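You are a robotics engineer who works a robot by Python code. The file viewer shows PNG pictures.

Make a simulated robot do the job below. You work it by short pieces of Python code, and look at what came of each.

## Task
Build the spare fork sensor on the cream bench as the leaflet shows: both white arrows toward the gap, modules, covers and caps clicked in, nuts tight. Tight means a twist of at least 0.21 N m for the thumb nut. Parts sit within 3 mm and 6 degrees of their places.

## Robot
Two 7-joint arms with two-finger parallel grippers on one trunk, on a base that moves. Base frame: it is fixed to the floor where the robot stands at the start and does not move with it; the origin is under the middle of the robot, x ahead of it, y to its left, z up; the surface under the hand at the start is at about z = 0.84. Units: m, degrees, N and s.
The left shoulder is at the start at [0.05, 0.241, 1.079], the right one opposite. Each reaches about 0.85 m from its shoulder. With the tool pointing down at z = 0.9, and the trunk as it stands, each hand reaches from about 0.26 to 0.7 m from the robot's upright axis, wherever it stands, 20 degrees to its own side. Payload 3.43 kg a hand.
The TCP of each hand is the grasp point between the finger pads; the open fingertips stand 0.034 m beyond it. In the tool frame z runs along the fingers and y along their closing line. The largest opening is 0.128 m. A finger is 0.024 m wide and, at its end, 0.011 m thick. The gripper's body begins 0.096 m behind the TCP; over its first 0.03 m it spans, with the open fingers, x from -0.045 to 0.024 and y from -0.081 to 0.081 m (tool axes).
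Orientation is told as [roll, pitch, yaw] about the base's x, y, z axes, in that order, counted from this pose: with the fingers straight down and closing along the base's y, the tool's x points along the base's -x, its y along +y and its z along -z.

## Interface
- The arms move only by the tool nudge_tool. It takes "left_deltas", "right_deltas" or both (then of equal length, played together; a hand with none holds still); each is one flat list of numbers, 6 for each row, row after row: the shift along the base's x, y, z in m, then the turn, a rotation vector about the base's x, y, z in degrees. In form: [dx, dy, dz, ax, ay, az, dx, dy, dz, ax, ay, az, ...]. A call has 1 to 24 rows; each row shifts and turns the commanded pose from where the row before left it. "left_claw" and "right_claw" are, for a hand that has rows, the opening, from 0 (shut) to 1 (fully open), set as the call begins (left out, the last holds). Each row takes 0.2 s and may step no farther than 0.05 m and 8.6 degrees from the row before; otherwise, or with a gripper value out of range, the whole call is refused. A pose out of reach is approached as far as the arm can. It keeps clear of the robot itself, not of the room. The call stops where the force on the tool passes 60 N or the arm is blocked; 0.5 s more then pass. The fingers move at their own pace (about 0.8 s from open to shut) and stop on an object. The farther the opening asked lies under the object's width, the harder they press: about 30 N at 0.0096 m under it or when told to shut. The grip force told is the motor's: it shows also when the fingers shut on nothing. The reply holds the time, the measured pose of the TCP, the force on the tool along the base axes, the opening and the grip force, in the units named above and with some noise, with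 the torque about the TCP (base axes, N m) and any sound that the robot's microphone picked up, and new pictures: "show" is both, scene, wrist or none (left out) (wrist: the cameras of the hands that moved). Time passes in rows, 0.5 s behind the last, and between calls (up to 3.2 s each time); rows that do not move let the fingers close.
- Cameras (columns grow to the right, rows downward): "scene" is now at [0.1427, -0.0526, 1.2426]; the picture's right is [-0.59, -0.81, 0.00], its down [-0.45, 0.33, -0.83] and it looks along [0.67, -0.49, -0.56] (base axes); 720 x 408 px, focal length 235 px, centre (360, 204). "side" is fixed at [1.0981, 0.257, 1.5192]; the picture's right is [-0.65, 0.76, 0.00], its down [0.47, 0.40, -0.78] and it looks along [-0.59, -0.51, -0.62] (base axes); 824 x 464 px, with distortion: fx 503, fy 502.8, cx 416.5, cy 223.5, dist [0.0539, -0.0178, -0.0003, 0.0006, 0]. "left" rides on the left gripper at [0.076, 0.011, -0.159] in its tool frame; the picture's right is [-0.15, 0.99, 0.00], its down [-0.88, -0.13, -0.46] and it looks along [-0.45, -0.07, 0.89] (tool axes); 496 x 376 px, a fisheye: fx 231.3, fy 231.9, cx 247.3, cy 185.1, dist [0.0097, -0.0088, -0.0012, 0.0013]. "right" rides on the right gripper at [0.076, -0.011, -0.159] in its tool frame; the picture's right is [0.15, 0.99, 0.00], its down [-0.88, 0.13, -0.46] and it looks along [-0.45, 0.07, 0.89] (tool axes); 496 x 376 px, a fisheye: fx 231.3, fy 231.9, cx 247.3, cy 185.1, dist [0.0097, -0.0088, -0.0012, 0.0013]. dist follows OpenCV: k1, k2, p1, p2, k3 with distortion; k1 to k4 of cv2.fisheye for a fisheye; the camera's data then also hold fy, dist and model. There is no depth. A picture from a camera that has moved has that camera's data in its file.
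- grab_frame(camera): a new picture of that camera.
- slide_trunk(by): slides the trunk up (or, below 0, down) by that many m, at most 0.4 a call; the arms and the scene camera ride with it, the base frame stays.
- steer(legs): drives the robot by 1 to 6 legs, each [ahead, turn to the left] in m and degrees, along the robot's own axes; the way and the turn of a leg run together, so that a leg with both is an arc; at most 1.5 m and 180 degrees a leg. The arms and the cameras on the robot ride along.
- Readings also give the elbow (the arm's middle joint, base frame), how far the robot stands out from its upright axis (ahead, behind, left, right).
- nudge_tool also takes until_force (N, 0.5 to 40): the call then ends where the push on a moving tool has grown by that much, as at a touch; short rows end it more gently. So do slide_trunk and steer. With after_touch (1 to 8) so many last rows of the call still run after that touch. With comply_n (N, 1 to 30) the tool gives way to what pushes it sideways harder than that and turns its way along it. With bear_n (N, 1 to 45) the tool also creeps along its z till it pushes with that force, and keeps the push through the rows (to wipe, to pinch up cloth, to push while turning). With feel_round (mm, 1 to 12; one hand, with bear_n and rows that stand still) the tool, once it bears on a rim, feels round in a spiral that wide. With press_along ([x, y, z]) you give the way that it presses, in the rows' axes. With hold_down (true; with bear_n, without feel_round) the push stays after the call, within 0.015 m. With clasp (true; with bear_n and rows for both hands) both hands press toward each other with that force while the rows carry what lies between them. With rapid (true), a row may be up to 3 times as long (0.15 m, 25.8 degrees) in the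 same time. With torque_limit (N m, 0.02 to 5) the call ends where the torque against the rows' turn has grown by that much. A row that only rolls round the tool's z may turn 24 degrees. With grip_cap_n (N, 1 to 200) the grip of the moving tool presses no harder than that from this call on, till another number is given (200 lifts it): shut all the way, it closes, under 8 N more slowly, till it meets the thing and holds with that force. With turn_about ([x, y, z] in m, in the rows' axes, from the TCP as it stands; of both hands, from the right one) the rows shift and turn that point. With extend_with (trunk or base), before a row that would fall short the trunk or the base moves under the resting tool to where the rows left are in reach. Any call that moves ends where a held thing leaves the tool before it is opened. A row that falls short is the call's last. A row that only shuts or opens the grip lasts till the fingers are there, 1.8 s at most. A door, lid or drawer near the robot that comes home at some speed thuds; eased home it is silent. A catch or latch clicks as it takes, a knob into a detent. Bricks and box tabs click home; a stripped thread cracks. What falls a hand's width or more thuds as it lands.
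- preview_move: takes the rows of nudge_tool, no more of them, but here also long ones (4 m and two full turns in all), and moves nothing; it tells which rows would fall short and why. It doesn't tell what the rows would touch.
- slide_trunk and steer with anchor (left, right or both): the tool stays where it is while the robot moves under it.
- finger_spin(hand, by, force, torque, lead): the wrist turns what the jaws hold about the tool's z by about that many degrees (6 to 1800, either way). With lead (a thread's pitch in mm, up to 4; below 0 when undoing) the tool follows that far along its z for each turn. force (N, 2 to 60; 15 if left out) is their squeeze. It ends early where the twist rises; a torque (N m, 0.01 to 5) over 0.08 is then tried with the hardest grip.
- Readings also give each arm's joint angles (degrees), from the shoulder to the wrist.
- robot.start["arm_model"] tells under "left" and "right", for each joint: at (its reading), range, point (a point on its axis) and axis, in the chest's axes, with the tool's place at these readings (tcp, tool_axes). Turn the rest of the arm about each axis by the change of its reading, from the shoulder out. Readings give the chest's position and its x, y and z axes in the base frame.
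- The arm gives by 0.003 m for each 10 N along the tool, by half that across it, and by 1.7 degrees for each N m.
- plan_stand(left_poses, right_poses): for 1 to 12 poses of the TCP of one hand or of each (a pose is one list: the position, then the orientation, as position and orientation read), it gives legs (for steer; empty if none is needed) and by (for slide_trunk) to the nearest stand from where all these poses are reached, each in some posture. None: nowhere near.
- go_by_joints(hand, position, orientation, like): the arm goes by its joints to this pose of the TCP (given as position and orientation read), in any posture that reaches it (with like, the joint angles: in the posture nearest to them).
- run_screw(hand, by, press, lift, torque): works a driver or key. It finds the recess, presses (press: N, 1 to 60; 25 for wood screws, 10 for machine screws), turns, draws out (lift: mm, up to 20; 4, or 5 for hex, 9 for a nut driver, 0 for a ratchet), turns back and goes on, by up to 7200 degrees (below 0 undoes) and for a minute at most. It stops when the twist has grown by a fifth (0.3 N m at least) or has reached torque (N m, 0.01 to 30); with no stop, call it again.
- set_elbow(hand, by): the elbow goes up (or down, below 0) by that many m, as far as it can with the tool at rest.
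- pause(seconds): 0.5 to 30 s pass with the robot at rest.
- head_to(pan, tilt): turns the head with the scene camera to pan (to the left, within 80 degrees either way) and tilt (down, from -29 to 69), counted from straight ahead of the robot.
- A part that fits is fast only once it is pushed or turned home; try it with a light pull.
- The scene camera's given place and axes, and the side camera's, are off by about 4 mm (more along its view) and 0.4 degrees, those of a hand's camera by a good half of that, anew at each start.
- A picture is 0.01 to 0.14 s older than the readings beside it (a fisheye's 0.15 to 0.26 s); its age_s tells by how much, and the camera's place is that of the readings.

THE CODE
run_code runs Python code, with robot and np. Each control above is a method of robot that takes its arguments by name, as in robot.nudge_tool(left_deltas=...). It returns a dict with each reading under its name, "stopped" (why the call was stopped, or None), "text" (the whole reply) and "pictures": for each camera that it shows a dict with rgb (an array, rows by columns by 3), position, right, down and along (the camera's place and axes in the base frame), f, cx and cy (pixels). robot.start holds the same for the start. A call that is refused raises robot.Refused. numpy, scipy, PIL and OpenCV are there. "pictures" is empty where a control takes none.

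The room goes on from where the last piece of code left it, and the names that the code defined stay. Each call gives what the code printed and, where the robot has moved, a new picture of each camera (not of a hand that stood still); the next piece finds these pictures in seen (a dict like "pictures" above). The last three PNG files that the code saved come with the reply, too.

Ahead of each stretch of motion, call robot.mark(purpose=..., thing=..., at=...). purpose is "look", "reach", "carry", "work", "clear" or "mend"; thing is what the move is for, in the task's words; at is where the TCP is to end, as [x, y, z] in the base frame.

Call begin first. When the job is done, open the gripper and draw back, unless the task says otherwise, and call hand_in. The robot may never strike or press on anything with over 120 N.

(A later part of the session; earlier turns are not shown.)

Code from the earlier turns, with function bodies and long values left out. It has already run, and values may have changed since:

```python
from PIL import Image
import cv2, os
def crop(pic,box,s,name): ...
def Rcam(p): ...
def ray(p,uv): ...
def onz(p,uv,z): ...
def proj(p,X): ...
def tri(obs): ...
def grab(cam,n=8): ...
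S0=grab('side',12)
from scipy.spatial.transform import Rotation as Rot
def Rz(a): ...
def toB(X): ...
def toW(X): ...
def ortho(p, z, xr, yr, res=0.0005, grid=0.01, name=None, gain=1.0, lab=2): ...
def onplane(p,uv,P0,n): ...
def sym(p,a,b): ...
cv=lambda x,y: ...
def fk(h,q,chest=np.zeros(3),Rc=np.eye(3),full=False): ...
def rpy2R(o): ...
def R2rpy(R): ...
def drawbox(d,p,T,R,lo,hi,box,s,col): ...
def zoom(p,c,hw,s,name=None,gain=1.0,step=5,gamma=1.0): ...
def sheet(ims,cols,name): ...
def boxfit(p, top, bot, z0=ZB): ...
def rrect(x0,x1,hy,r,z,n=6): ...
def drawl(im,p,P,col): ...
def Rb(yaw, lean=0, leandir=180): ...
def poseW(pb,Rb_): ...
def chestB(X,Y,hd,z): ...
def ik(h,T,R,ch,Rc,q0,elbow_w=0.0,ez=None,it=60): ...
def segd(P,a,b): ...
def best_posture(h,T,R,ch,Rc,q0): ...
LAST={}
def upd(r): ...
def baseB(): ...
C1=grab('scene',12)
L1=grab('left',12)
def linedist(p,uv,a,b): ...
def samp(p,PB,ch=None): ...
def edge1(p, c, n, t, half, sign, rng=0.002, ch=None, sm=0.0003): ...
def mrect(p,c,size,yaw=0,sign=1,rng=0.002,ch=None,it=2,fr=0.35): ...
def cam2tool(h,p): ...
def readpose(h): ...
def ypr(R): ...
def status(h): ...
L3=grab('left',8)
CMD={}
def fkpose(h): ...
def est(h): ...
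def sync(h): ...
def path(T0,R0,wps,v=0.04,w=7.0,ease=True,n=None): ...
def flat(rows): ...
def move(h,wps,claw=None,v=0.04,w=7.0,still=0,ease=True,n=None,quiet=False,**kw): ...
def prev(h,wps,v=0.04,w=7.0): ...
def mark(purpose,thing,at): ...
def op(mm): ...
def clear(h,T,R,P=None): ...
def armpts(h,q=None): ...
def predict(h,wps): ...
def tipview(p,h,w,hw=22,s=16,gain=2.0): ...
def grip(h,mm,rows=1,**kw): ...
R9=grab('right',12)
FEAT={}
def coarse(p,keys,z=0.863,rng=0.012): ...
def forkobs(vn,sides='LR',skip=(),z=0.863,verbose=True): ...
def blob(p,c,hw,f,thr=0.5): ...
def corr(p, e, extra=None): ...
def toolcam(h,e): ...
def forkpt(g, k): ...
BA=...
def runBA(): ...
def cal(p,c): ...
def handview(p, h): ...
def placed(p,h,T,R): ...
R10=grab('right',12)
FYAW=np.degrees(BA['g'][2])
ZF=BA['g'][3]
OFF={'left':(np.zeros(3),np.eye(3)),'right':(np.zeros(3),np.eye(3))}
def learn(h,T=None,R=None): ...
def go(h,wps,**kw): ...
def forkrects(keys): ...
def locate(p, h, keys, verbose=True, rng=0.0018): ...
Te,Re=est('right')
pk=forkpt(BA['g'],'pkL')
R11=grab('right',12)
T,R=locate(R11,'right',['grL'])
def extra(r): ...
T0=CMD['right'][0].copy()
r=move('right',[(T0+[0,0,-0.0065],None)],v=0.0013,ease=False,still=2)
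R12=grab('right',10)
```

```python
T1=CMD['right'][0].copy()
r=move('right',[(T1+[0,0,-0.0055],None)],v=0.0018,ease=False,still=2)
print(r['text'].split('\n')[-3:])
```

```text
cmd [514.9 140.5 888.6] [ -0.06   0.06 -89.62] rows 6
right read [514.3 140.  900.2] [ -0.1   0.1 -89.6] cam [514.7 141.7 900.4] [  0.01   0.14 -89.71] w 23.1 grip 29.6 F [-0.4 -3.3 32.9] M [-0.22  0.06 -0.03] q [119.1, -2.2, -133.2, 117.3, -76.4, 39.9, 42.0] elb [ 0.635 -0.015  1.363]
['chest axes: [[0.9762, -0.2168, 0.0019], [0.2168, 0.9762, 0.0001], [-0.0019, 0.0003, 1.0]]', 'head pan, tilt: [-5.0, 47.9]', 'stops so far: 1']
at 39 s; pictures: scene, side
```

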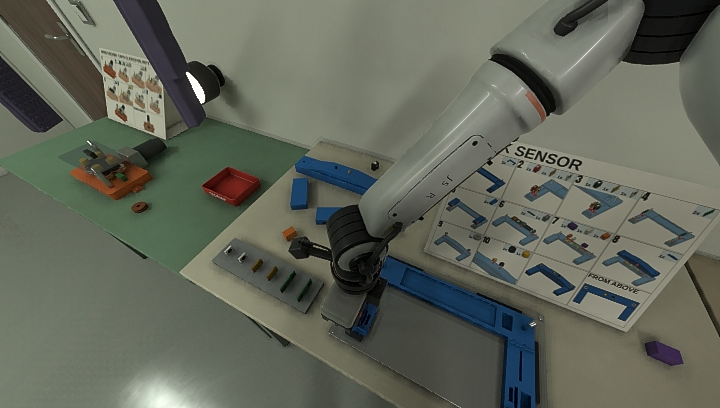

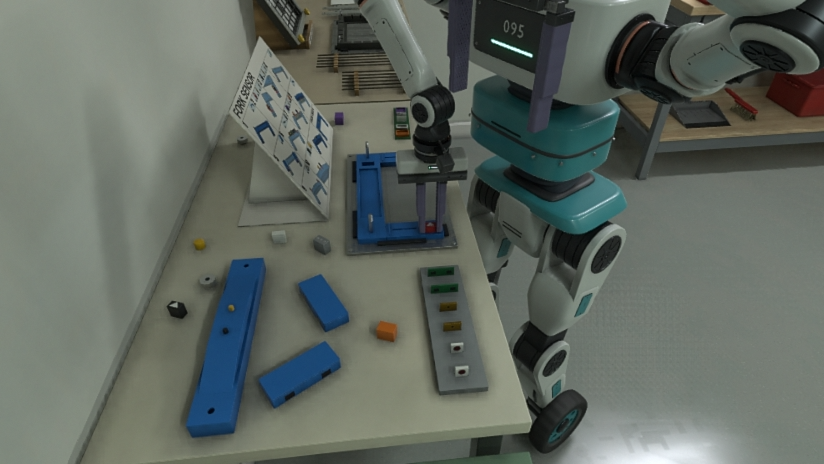

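```python
r=move('right',[(T0+[0,0,0.0016],None)],v=0.005,ease=False,still=3)
```

```text
cmd [514.9 140.5 902.2] [ -0.06   0.06 -89.62] rows 6
right read [514.8 141.4 902.7] [ -0.1   0.1 -89.6] cam [515.2 141.  901.6] [  0.     0.09 -89.61] w 23.1 grip 29.8 F [-0.1 -0.2  0.1] M [ 0.02 -0.02  0.  ] q [119.5, -1.9, -132.9, 117.7, -76.3, 40.1, 42.1] elb [ 0.629 -0.017  1.364]
at 40 s; pictures: scene, side
```

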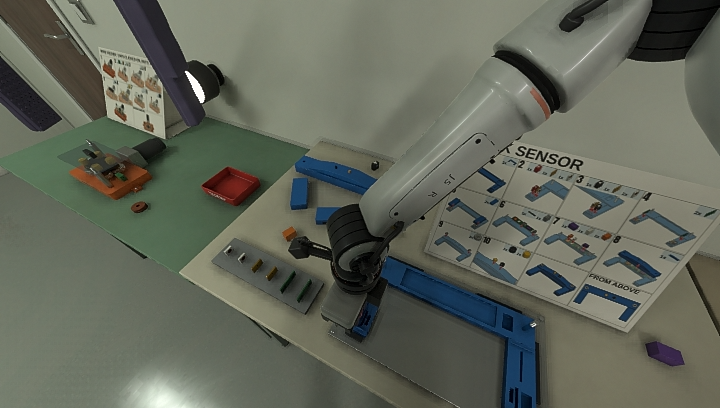

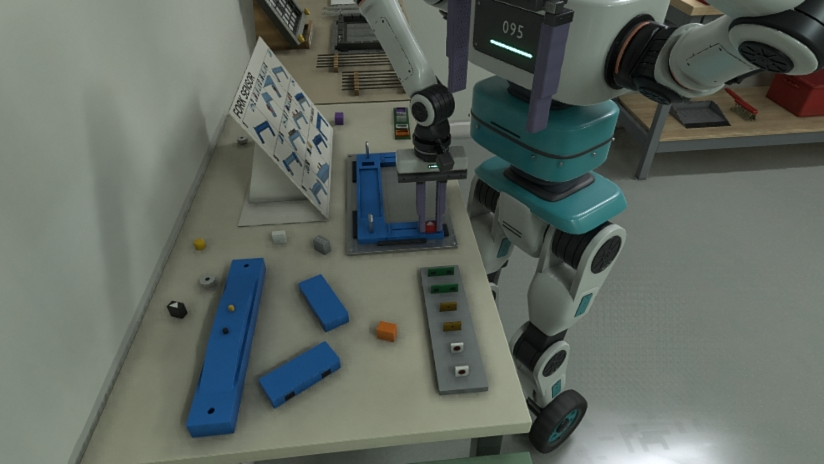

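```python
r=move('right',[(T0+[0,0,-0.0008],None)],v=0.003,ease=False,quiet=True)
mark('clear','red module',[0.56,-0.2,1.05])
r=grip('right',36)
Cc=cal(C1,'scene');Sc=cal(S0,'side');Lc=cal(L1,'left');Rc9=cal(R9,'right')
def tb(obs): X,e=tri(obs); return (toB(X)*1e3).round(1),np.round(np.abs(e).max(),1)
# corners: (scene C1, side S0)
for nm,a,b in[('brass1 top far',(81.5,324.5),(439.3,302.4)),('brass1 top near',(64.8,350),(456.3,301.3)),('brass2 top far',(45.3,328),(442.8,322.2)),('brass2 top near',(26.8,354),(461,320.7)),
              ('green1 top far',(154,310.2),(427.5,268.5)),('green1 top near',(135,351.3),(453.5,266.5)),('green2 top far',(120.7,313.3),(430.5,284.7)),('green2 top near',(97.7,354.6),(457.7,283))]:
    print(nm,tb([(Cc,a),(Sc,b)]))
print('rack corner',tb([(Cc,(160,363.3)),(Sc,(457.7,264.6)),(Rc9,(226,41.5))]))
print('brass foot',toB(onz(Cc,[(93.7,327.7),(78.7,353.3)],0.848))*1e3,toB(onz(Sc,[(439,311.2),(456.4,309.5)],0.848))*1e3)
sheet([ortho(p,0.864,(0.46,0.55),(0.22,0.52),0.0002,0.01,None,1.6) for p in(Lc,cal(L3,'left'),Sc)],1,'a.png')
```

```text
right read [515.4 139.4 899.6] [ -0.1   0.1 -89.6] cam [515.6 142.1 900.2] [  0.04   0.07 -89.59] w 35.7 grip 0.0 F [-0.1 -0.1  1.7] M [-0.03  0.06  0.02] q [119.2, -2.2, -133.1, 117.5, -76.5, 39.9, 42.3] elb [ 0.637 -0.016  1.362]
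brass1 top far (array([523.7, 350.2, 868.5]), np.float64(0.1))
brass1 top near (array([494. , 350.6, 868.5]), np.float64(0.2))
brass2 top far (array([523.6, 394.6, 868.6]), np.float64(0.3))
brass2 top near (array([493.4, 394.2, 868.5]), np.float64(0.1))
green1 top far (array([534.3, 263.2, 867.9]), np.float64(0.0))
green1 top near (array([484.8, 262.8, 867.9]), np.float64(0.4))
green2 top far (array([533.9, 306.3, 868.6]), np.float64(0.0))
green2 top near (array([484.7, 306.7, 868.3]), np.float64(0.2))
rack corner (array([472.8, 239.3, 849. ]), np.float64(1.0))
brass foot [[524.9578 351.6532 848.    ]
 [493.7467 351.0072 848.    ]] [[524.0964 351.8968 848.    ]
 [493.1564 351.0258 848.    ]]
at 41 s; pictures: scene, right, side, a.png
```

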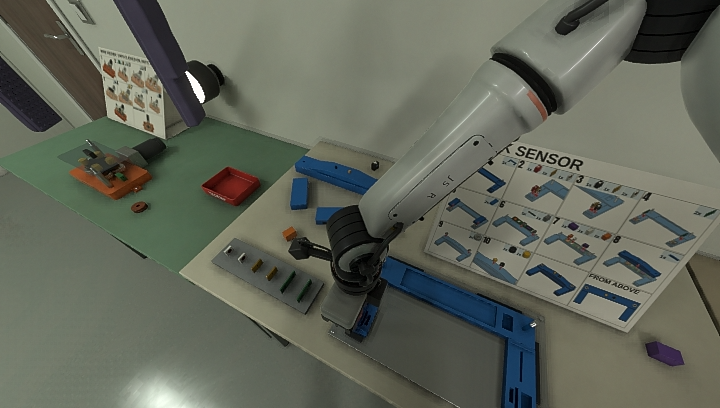

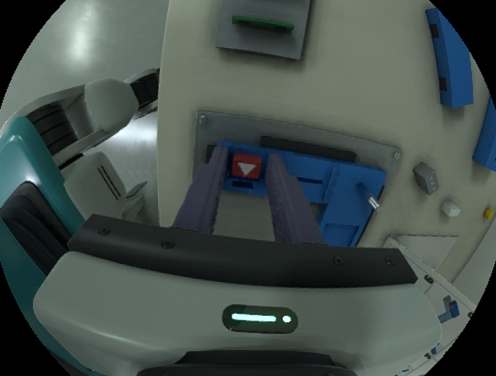

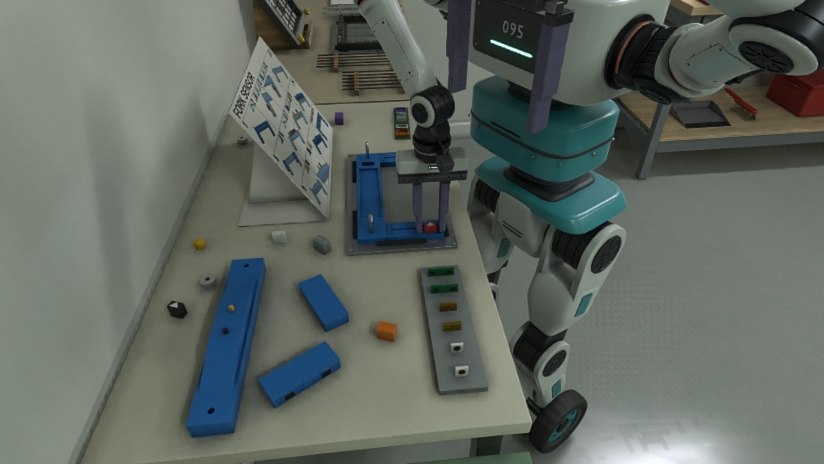

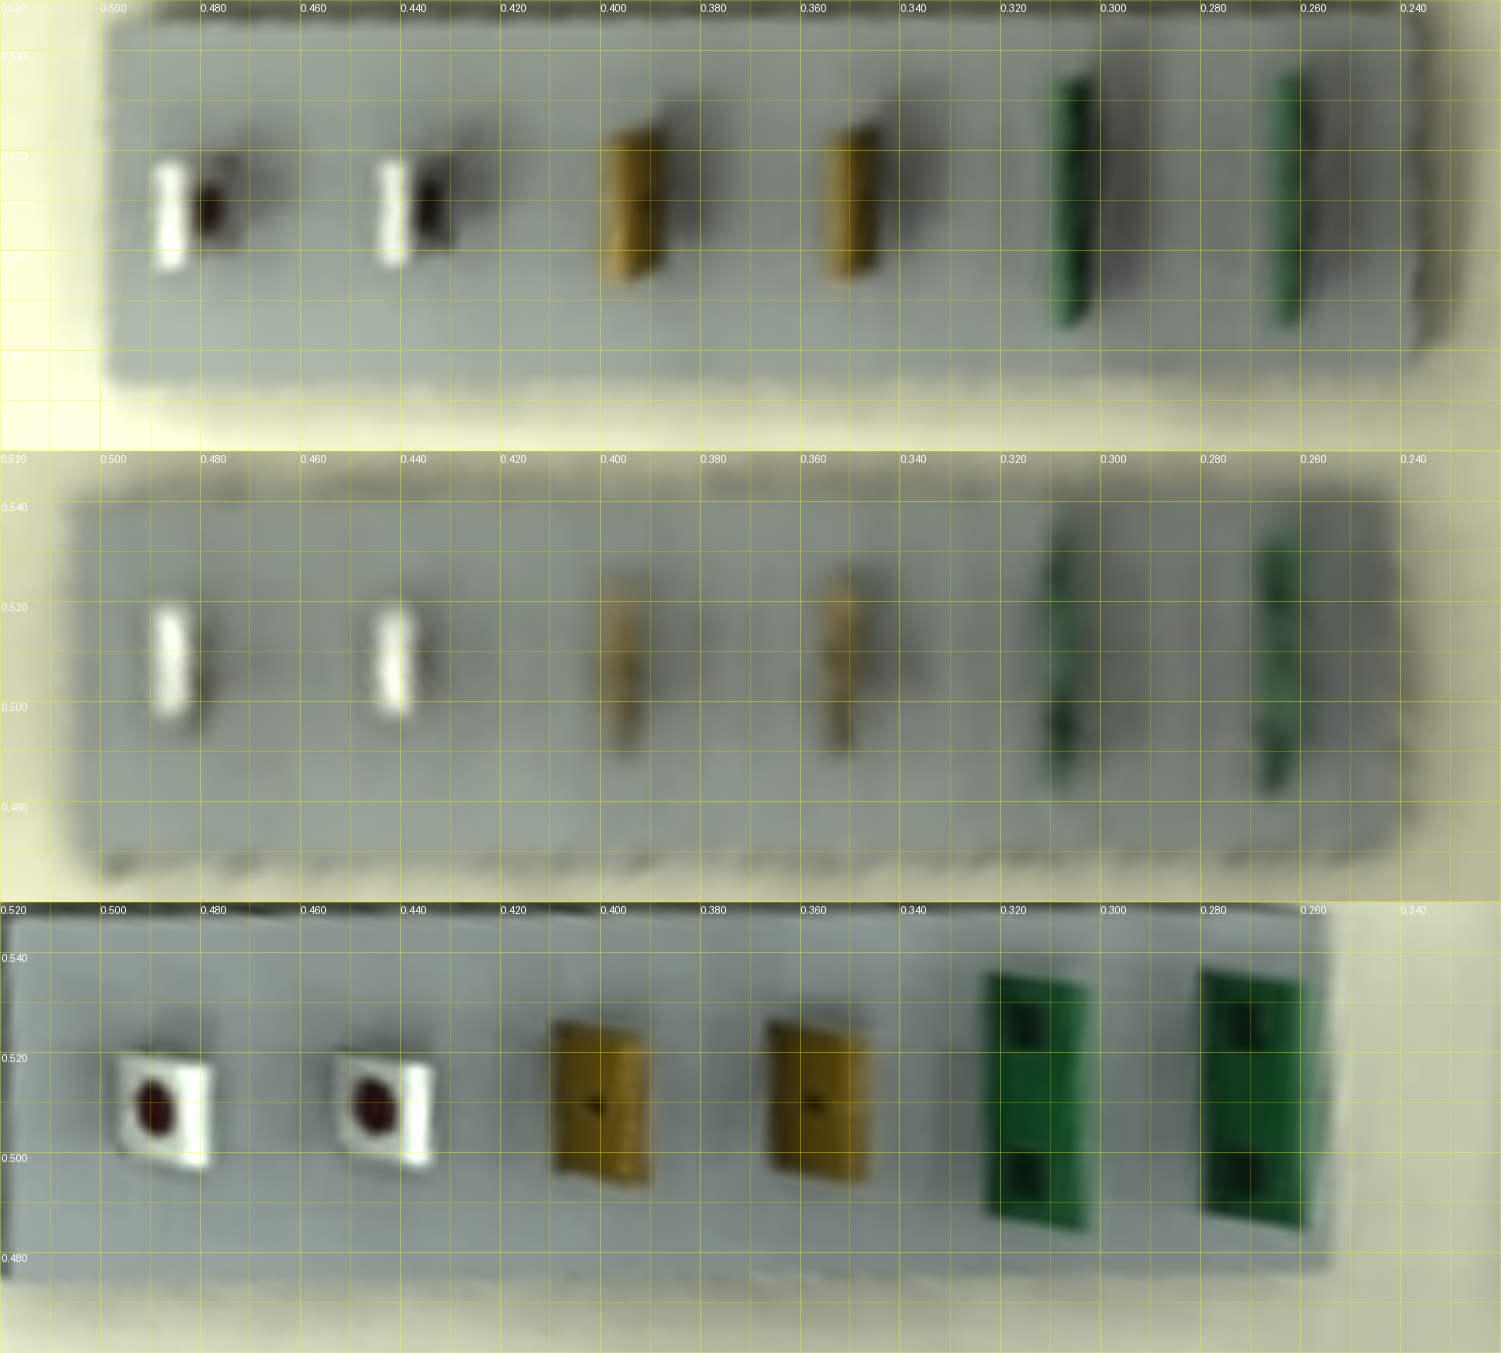

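```python
def move2(wl,wr,clawl=None,clawr=None,v=0.04,w=7.0,still=0,dl=0,dr=0,quiet=False,**kw):
    rl,pl=path(*CMD['left'],wl,v,w); rr,pr=path(*CMD['right'],wr,v,w)
    rl=np.r_[np.zeros((dl,6)),rl]; rr=np.r_[np.zeros((dr,6)),rr]; n=max(len(rl),len(rr))+still
    rl=np.r_[rl,np.zeros((n-len(rl),6))]; rr=np.r_[rr,np.zeros((n-len(rr),6))]
    for idx in np.array_split(np.arange(n),int(np.ceil(n/24))):
        a=dict(left_deltas=flat(rl[idx]),right_deltas=flat(rr[idx]))
        if clawl is not None:a['left_claw']=float(clawl)
        if clawr is not None:a['right_claw']=float(clawr)
        r=upd(robot.nudge_tool(**a,**kw))
        if r['stopped']: break
    CMD['left']=pl[-1];CMD['right']=pr[-1]
    if r['stopped']: sync('left');sync('right'); print('STOP',r['stopped'])
    if extra(r): print(extra(r))
    if not quiet:
        for h in('left','right'): print('cmd',(CMD[h][0]*1000).round(1),ypr(CMD[h][1]),'rows',n); status(h)
    return r
OFF={'left':(np.zeros(3),np.eye(3)),'right':(np.zeros(3),np.eye(3))}
sync('left')
wl=[([0.50,0.365,1.06],Rb(80)),([0.509,0.3555,0.935],Rb(90+FYAW))]
prev('left',wl+[([0.509,0.3505,0.89],None),([0.509,0.3505,0.94],None),([0.515,0.124,0.94],None),([0.515,0.124,0.895],None)])
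T0=CMD['right'][0]
wr=[(T0+[0,0,0.035],None),(T0+[0.03,-0.05,0.11],None),([0.64,-0.16,1.11],Rb(-75))]
prev('right',wr)
mark('reach','brass plate',[0.509,0.3505,0.892])
r=move2(wl,wr,clawl=op(44),still=2,dl=1)
L4=grab('left',12); ortho(cal(L4,'left'),0.8685,(0.47,0.55),(0.25,0.42),0.00011,0.005,'a.png',1.6,2)
```

```text
left hand would fall short: row 18, 19, 20, 21, 22, 23, 24 (row 18: the arm would meet the other arm; short by 0.018 m and 0.0 degrees; no clear posture reaches the last pose from here; it does with the base -0.1 m ahead and 0.0 to the left; it does with the tool turned by [-21.0, -22.0, 0.0] degrees about the base axes; with extend_with the robot looks for a place from which the rows are in reach)
every row is in reach
cmd [509.  355.5 935. ] [ 0.    0.   90.43] rows 15
left read [509.4 357.3 934.9] [ 0.1 -0.1 90.2] cam [510.5 357.5 935. ] [ 0.13 -0.24 90.31] w 44.0 grip 0.2 F [ 0.1 -0.  -0.9] M [ 0.01  0.01 -0.01] q [104.8, 39.0, -118.2, 111.7, -85.9, 68.7, -51.7] elb [0.279 0.513 1.28 ]
cmd [ 640. -160. 1110.] [  0.   0. -75.] rows 15
right read [ 638.  -159.8 1110.5] [  0.1   0.1 -74.8] cam [ 639.2 -158.2 1109.7] [  0.12   0.11 -74.92] w 36.2 grip 0.1 F [-0.3  0.9 -0.1] M [0.   0.   0.01] q [146.5, 88.8, -116.4, 137.3, -66.3, 109.0, -21.9] elb [ 0.588 -0.436  1.24 ]
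at 44 s; pictures: scene, right, left, side, a.png
```

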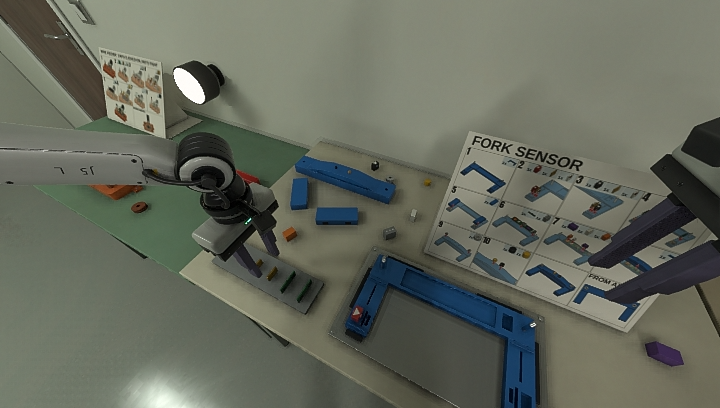

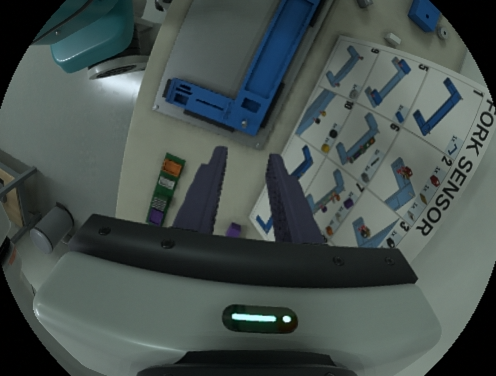

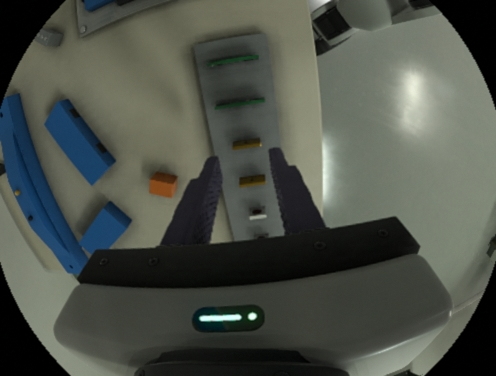

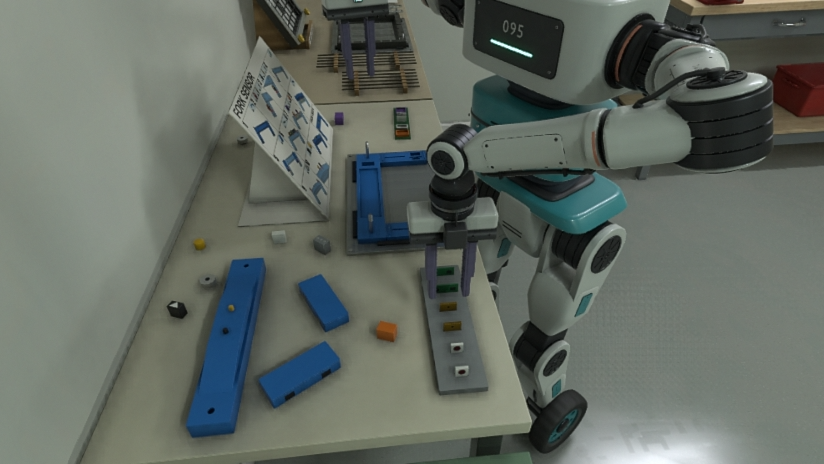

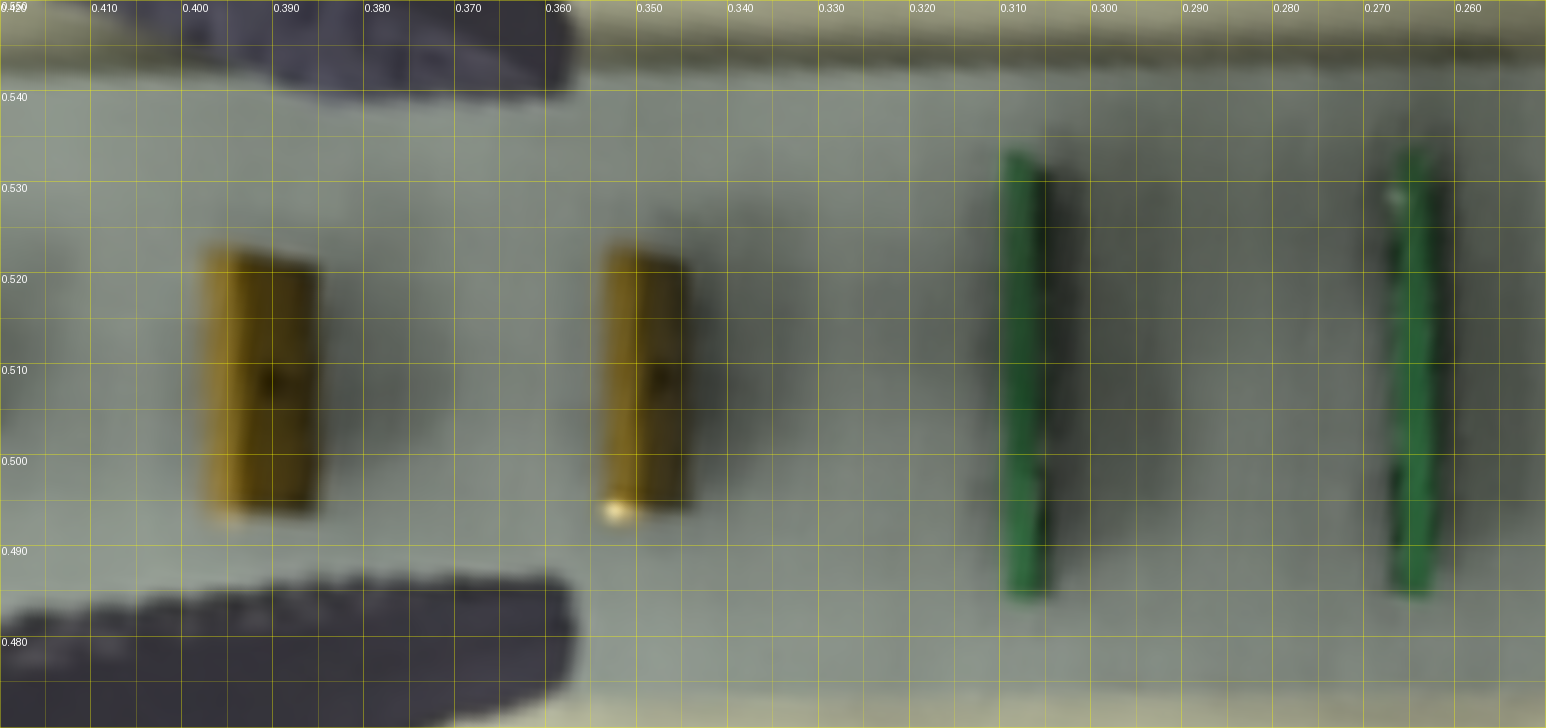

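```python
R13=grab('right',10)
def rel(h,p,target,R=None):
    # command that brings the TCP, as this picture's camera sees the world, to target
    T,_=cam2tool(h,p); return CMD[h][0]+np.array(target)-T
c=rel('left',L4,[0.5083,0.3515,0.8935])
r=move('left',[(c+[0,0,0.02],None),(c,None)],v=0.015,still=1)
L5=grab('left',10)
sheet([ortho(handview(L5,'left'),z,(-0.02,0.02),(-0.03,0.03),0.00008,0.005,None,1.8,1) for z in(-0.025,-0.0445)],2,'a.png')
# leaflet seen from the right hand, rectified
def leaf(p,u=(0,1),v=(0,1),W=1600,gain=1.5):
    TL=np.array([0.8766,0.060,1.106]);TR=np.array([0.8797,-0.359,1.106]);BL=np.array([0.726,0.060,0.845])
    Hh=int(W*(v[1]-v[0])*0.301/((u[1]-u[0])*0.42)); U,V=np.meshgrid(np.linspace(*u,W),np.linspace(*v,Hh))
    X=TL+U[...,None]*(TR-TL)+V[...,None]*(BL-TL); uv=proj(p,toW(X.reshape(-1,3))).reshape(Hh,W,2).astype(np.float32)
    return Image.fromarray(np.clip(cv2.remap(p['rgbf'].astype(np.float32),uv[...,0],uv[...,1],cv2.INTER_CUBIC)*gain,0,255).astype(np.uint8))
leaf(cal(R13,'right')).save('b.png')
```

```text
cmd [506.8 349.5 893.5] [ 0.    0.   90.43] rows 5
left read [508.6 350.5 893.4] [ 0.  -0.1 90.2] cam [508.  350.1 894.5] [ 0.1  -0.18 90.12] w 44.0 grip 0.0 F [0.6 0.3 0.2] M [ 0.01 -0.03 -0.02] q [99.8, 37.2, -120.2, 110.6, -91.1, 64.8, -49.3] elb [0.292 0.512 1.26 ]
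at 46 s; pictures: scene, left, side, a.png, b.png
```

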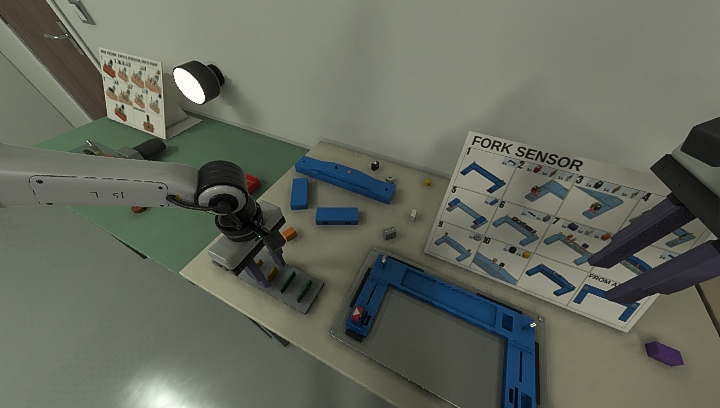

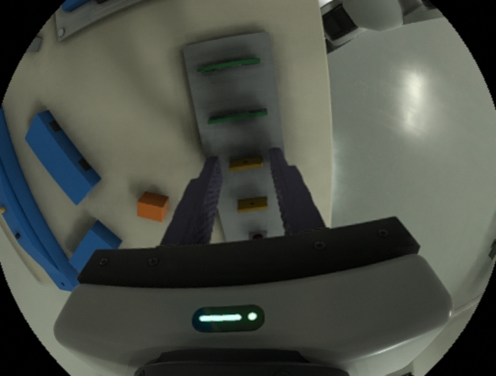

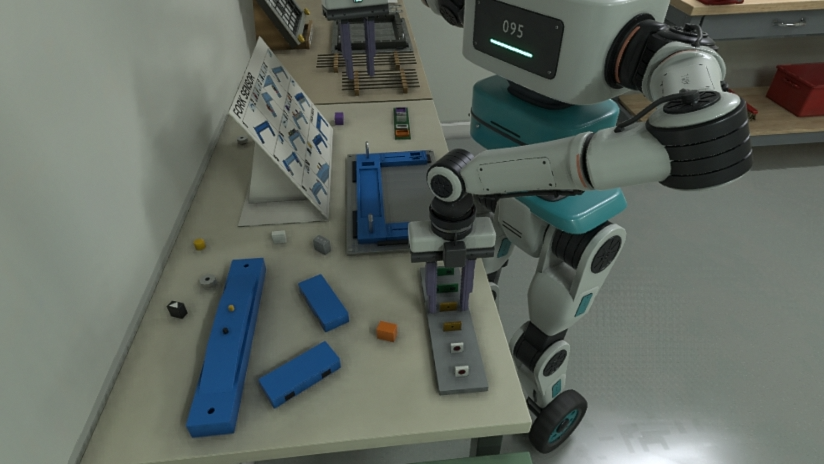

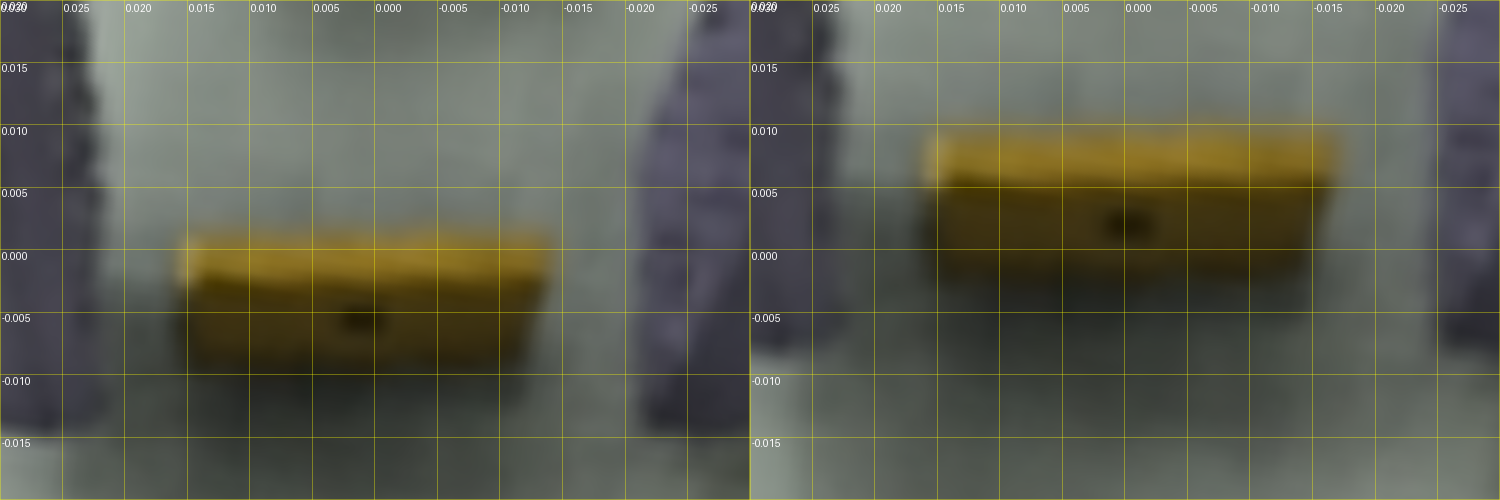

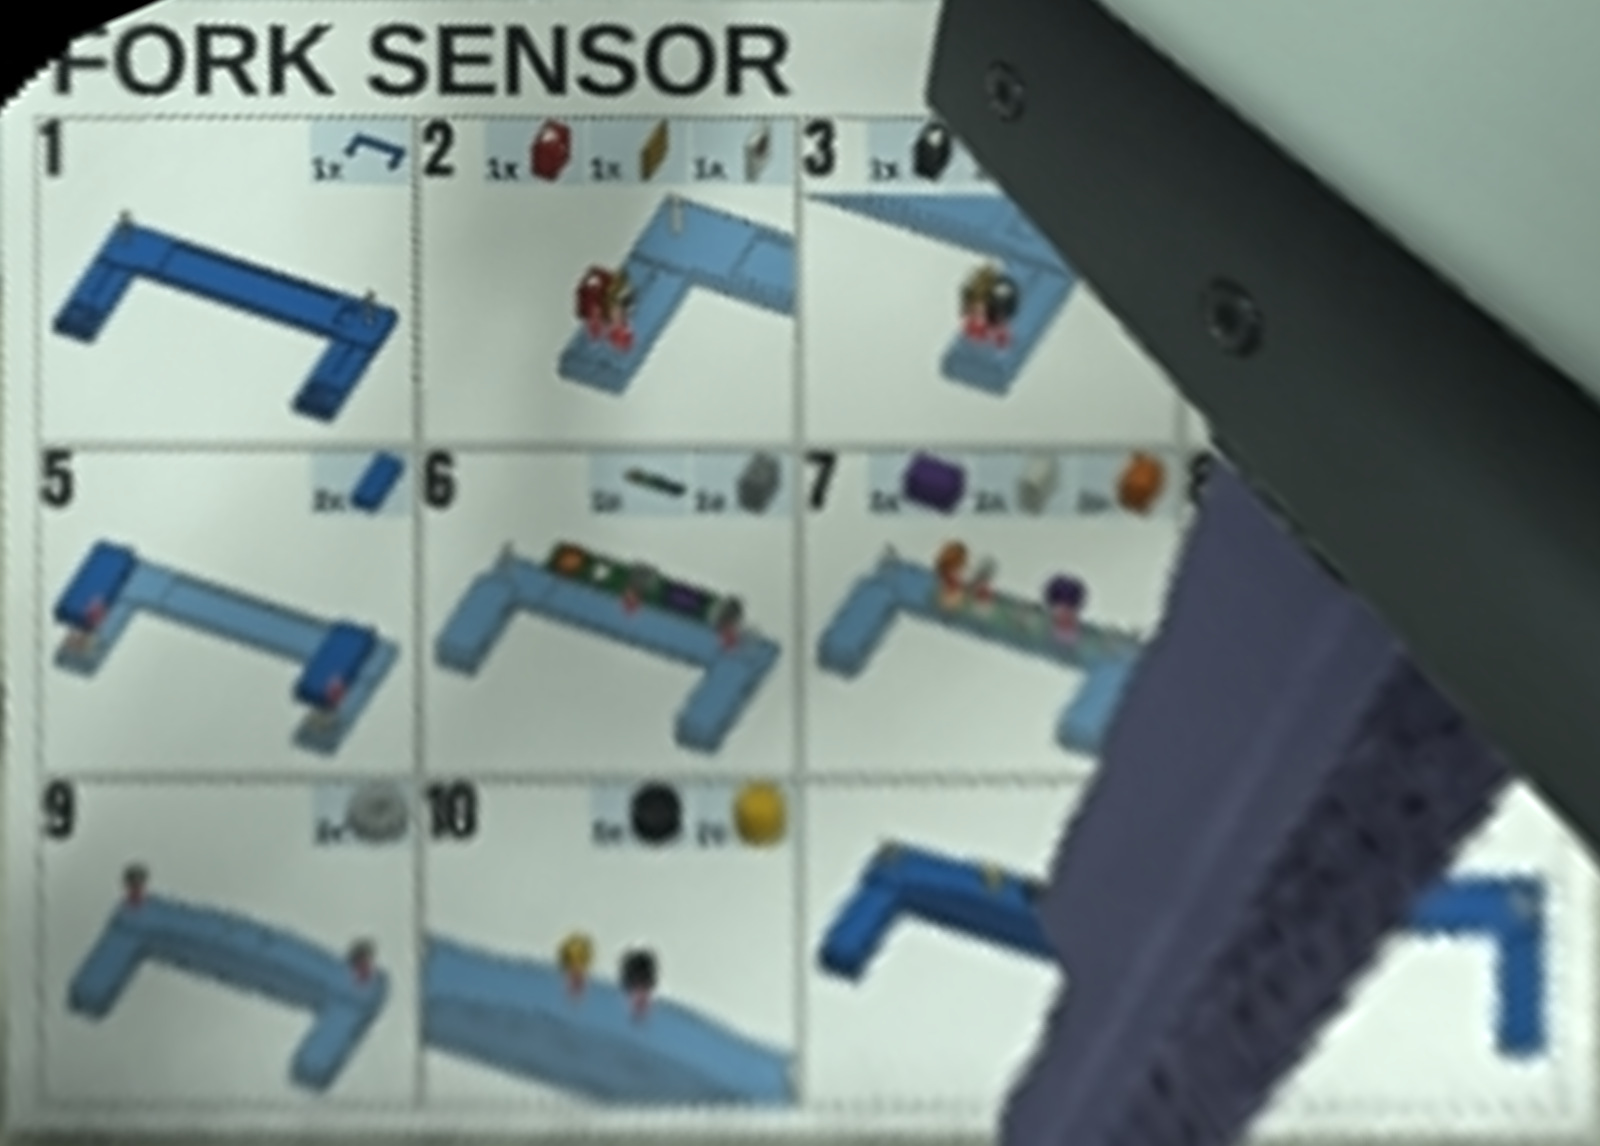

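```python
c=CMD['left'][0]+[-0.0008,0,0]
r=move('left',[(c,None)],claw=op(36),quiet=True)
r=grip('left',0); L6=grab('left',6)
br=forkpt(BA['g'],'brL'); mark('carry','brass plate',br+[0,0,0.042])
r=move('left',[(c+[0,0,0.015],None)],v=0.008,ease=False,quiet=True); print(r['stopped'],toB(LAST['left_wrist_force']))
r=move('left',[(c+[0,-0.002,0.04],None),([0.512,0.25,0.965],None),(br+[0,0.012,0.095],None),(br+[0,0.001,0.08],None)],v=0.04,still=2)
L7=grab('left',12)
sheet([ortho(handview(L7,'left'),z,(-0.03,0.02),(-0.03,0.03),0.00008,0.005,None,1.8,1) for z in(-0.025,-0.051)],2,'a.png')
ortho(cal(L7,'left'),ZF,(0.48,0.60),(0.09,0.17),0.0001,0.005,'b.png',2.0,2)
```

```text
left read [507.4 350.2 892.7] [ 0.2 -0.1 90.4] cam [507.  350.  893.9] [ 0.06 -0.12 90.52] w 28.9 grip 30.0 F [ 0.3 -0.3 -0.5] M [-0.02 -0.01  0.02] q [99.7, 37.3, -120.2, 110.9, -91.3, 64.8, -48.8] elb [0.292 0.512 1.261]
None [-0.4931  0.0828  0.    ]
cmd [515.3 124.7 939.8] [ 0.    0.   90.43] rows 10
left read [515.8 125.8 939.3] [ 0.1 -0.2 90.4] cam [515.2 124.5 939.7] [ 0.09 -0.13 90.54] w 28.9 grip 29.6 F [ 0.2 -0.1 -0.4] M [ 0.01 -0.02 -0.01] q [102.9, 3.5, -109.4, 112.0, -84.4, 68.3, -15.4] elb [0.424 0.391 1.286]
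at 50 s; pictures: scene, left, side, a.png, b.png
```

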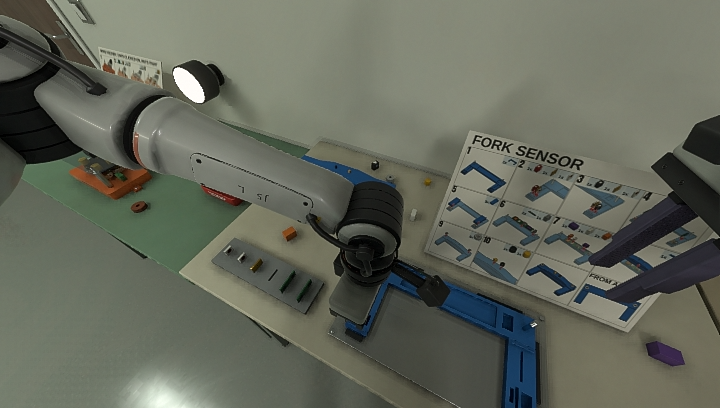

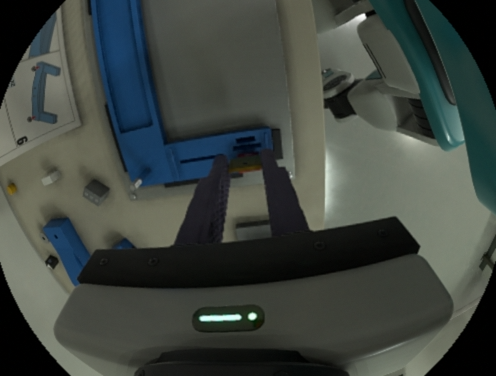

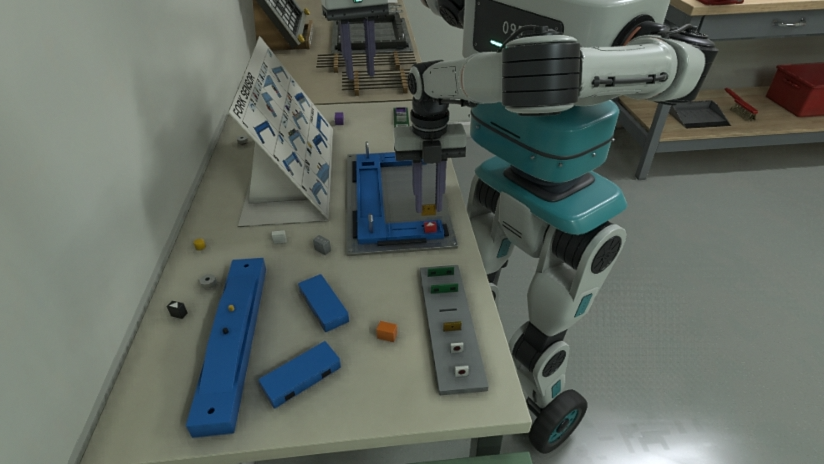

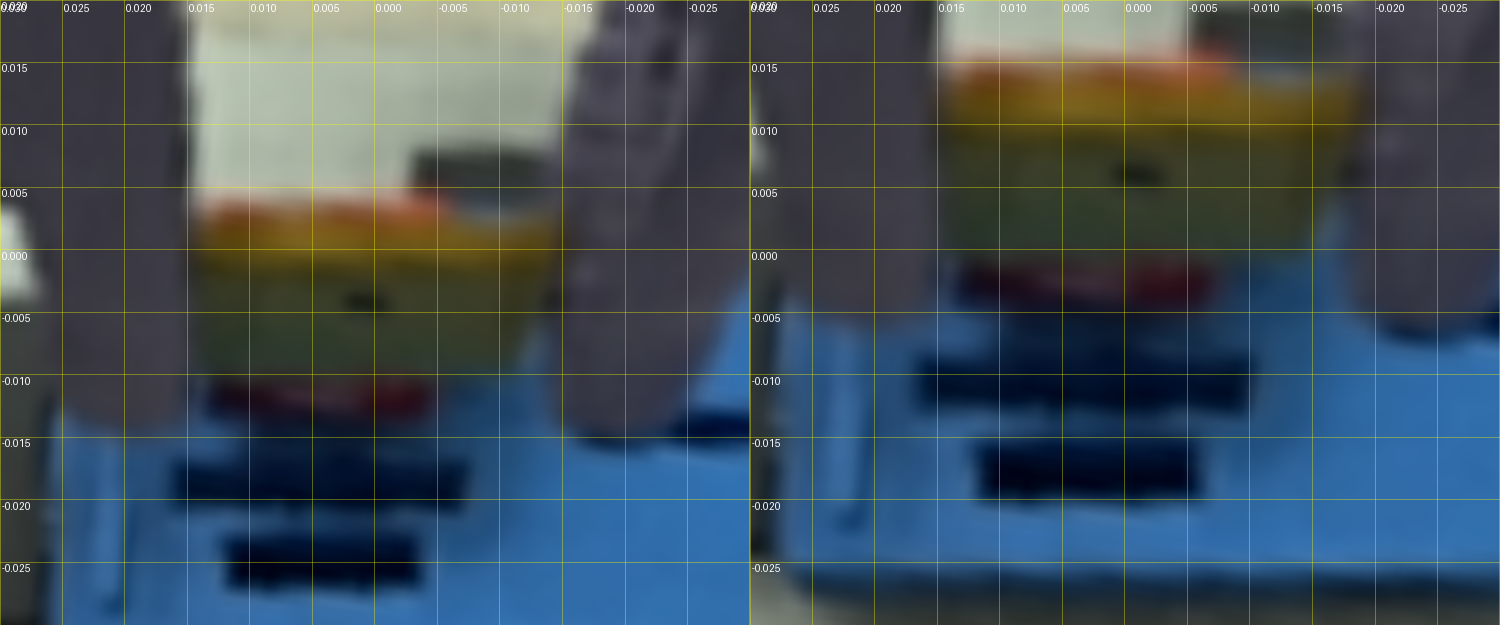

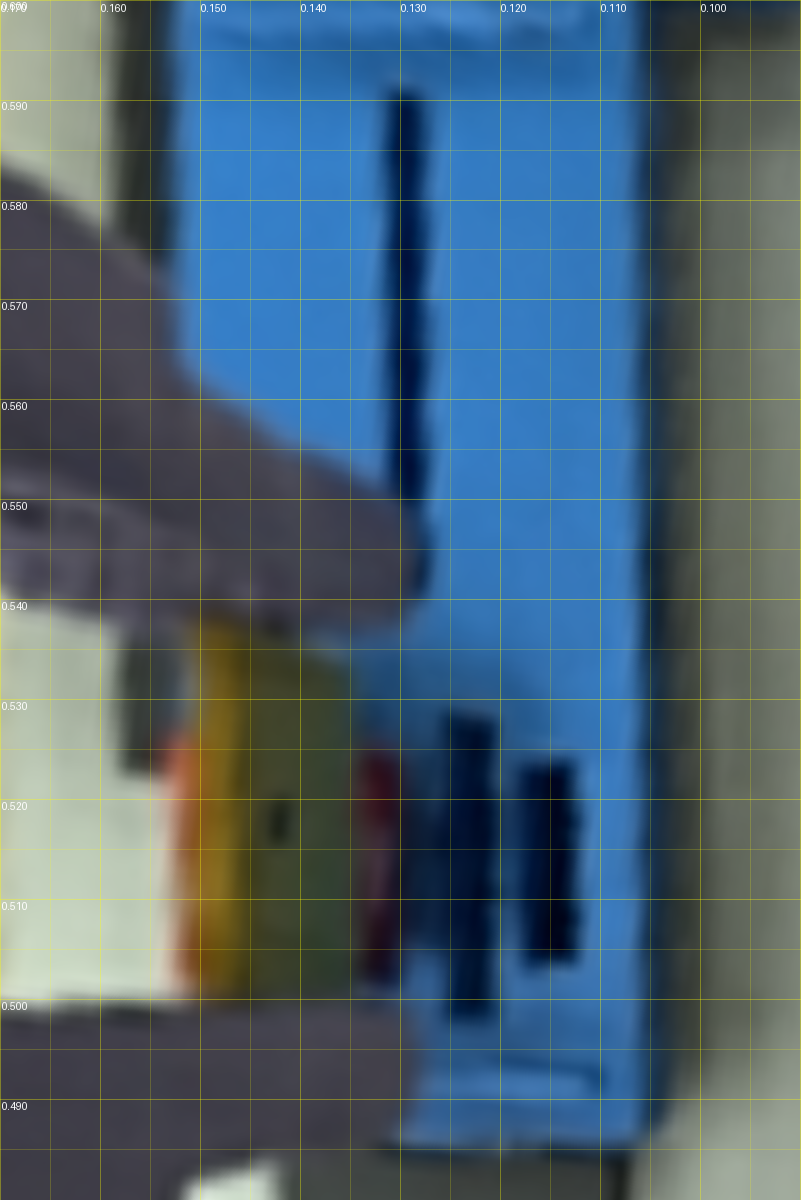

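```python
q=cal(L7,'left')
for k in('brL','leL'):
    c=forkpt(BA['g'],k); c2,s2,qq=mrect(q,c+[-.002,-.0005,0],FEAT[k][1],FYAW,it=3,ch=[0,.3,.7]); print(k,((c2-c)*1e3).round(2),(s2*1e3).round(1))
c=CMD['left'][0]+[-0.0015,-0.002,0]; c[2]=0.9138
r=move('left',[(c+[0,0,0.012],None),(c,None)],v=0.012,still=2)
L8=grab('left',12)
sheet([zoom(p,(247,158),30,12,gain=2.2) for p in(L5,L6,L7,L8)],2,'a.png')
ortho(cal(L8,'left'),ZF,(0.485,0.545),(0.10,0.15),0.00006,0.005,'b.png',2.5,1)
```

```text
brL [-2.14 -0.65  0.  ] [30.5  4.6]
leL [-1.71 -0.54  0.  ] [20.2  5.5]
cmd [513.8 122.7 913.8] [ 0.    0.   90.43] rows 6
left read [515.2 122.8 913. ] [ 0.1  0.  90.4] cam [515.3 124.3 912.9] [ 0.08 -0.15 90.43] w 28.9 grip 29.8 F [0.7 0.8 0. ] M [ 0.01  0.01 -0.01] q [100.1, 2.2, -112.3, 111.0, -87.9, 66.2, -14.2] elb [0.427 0.381 1.272]
at 51 s; pictures: scene, left, side, a.png, b.png
```

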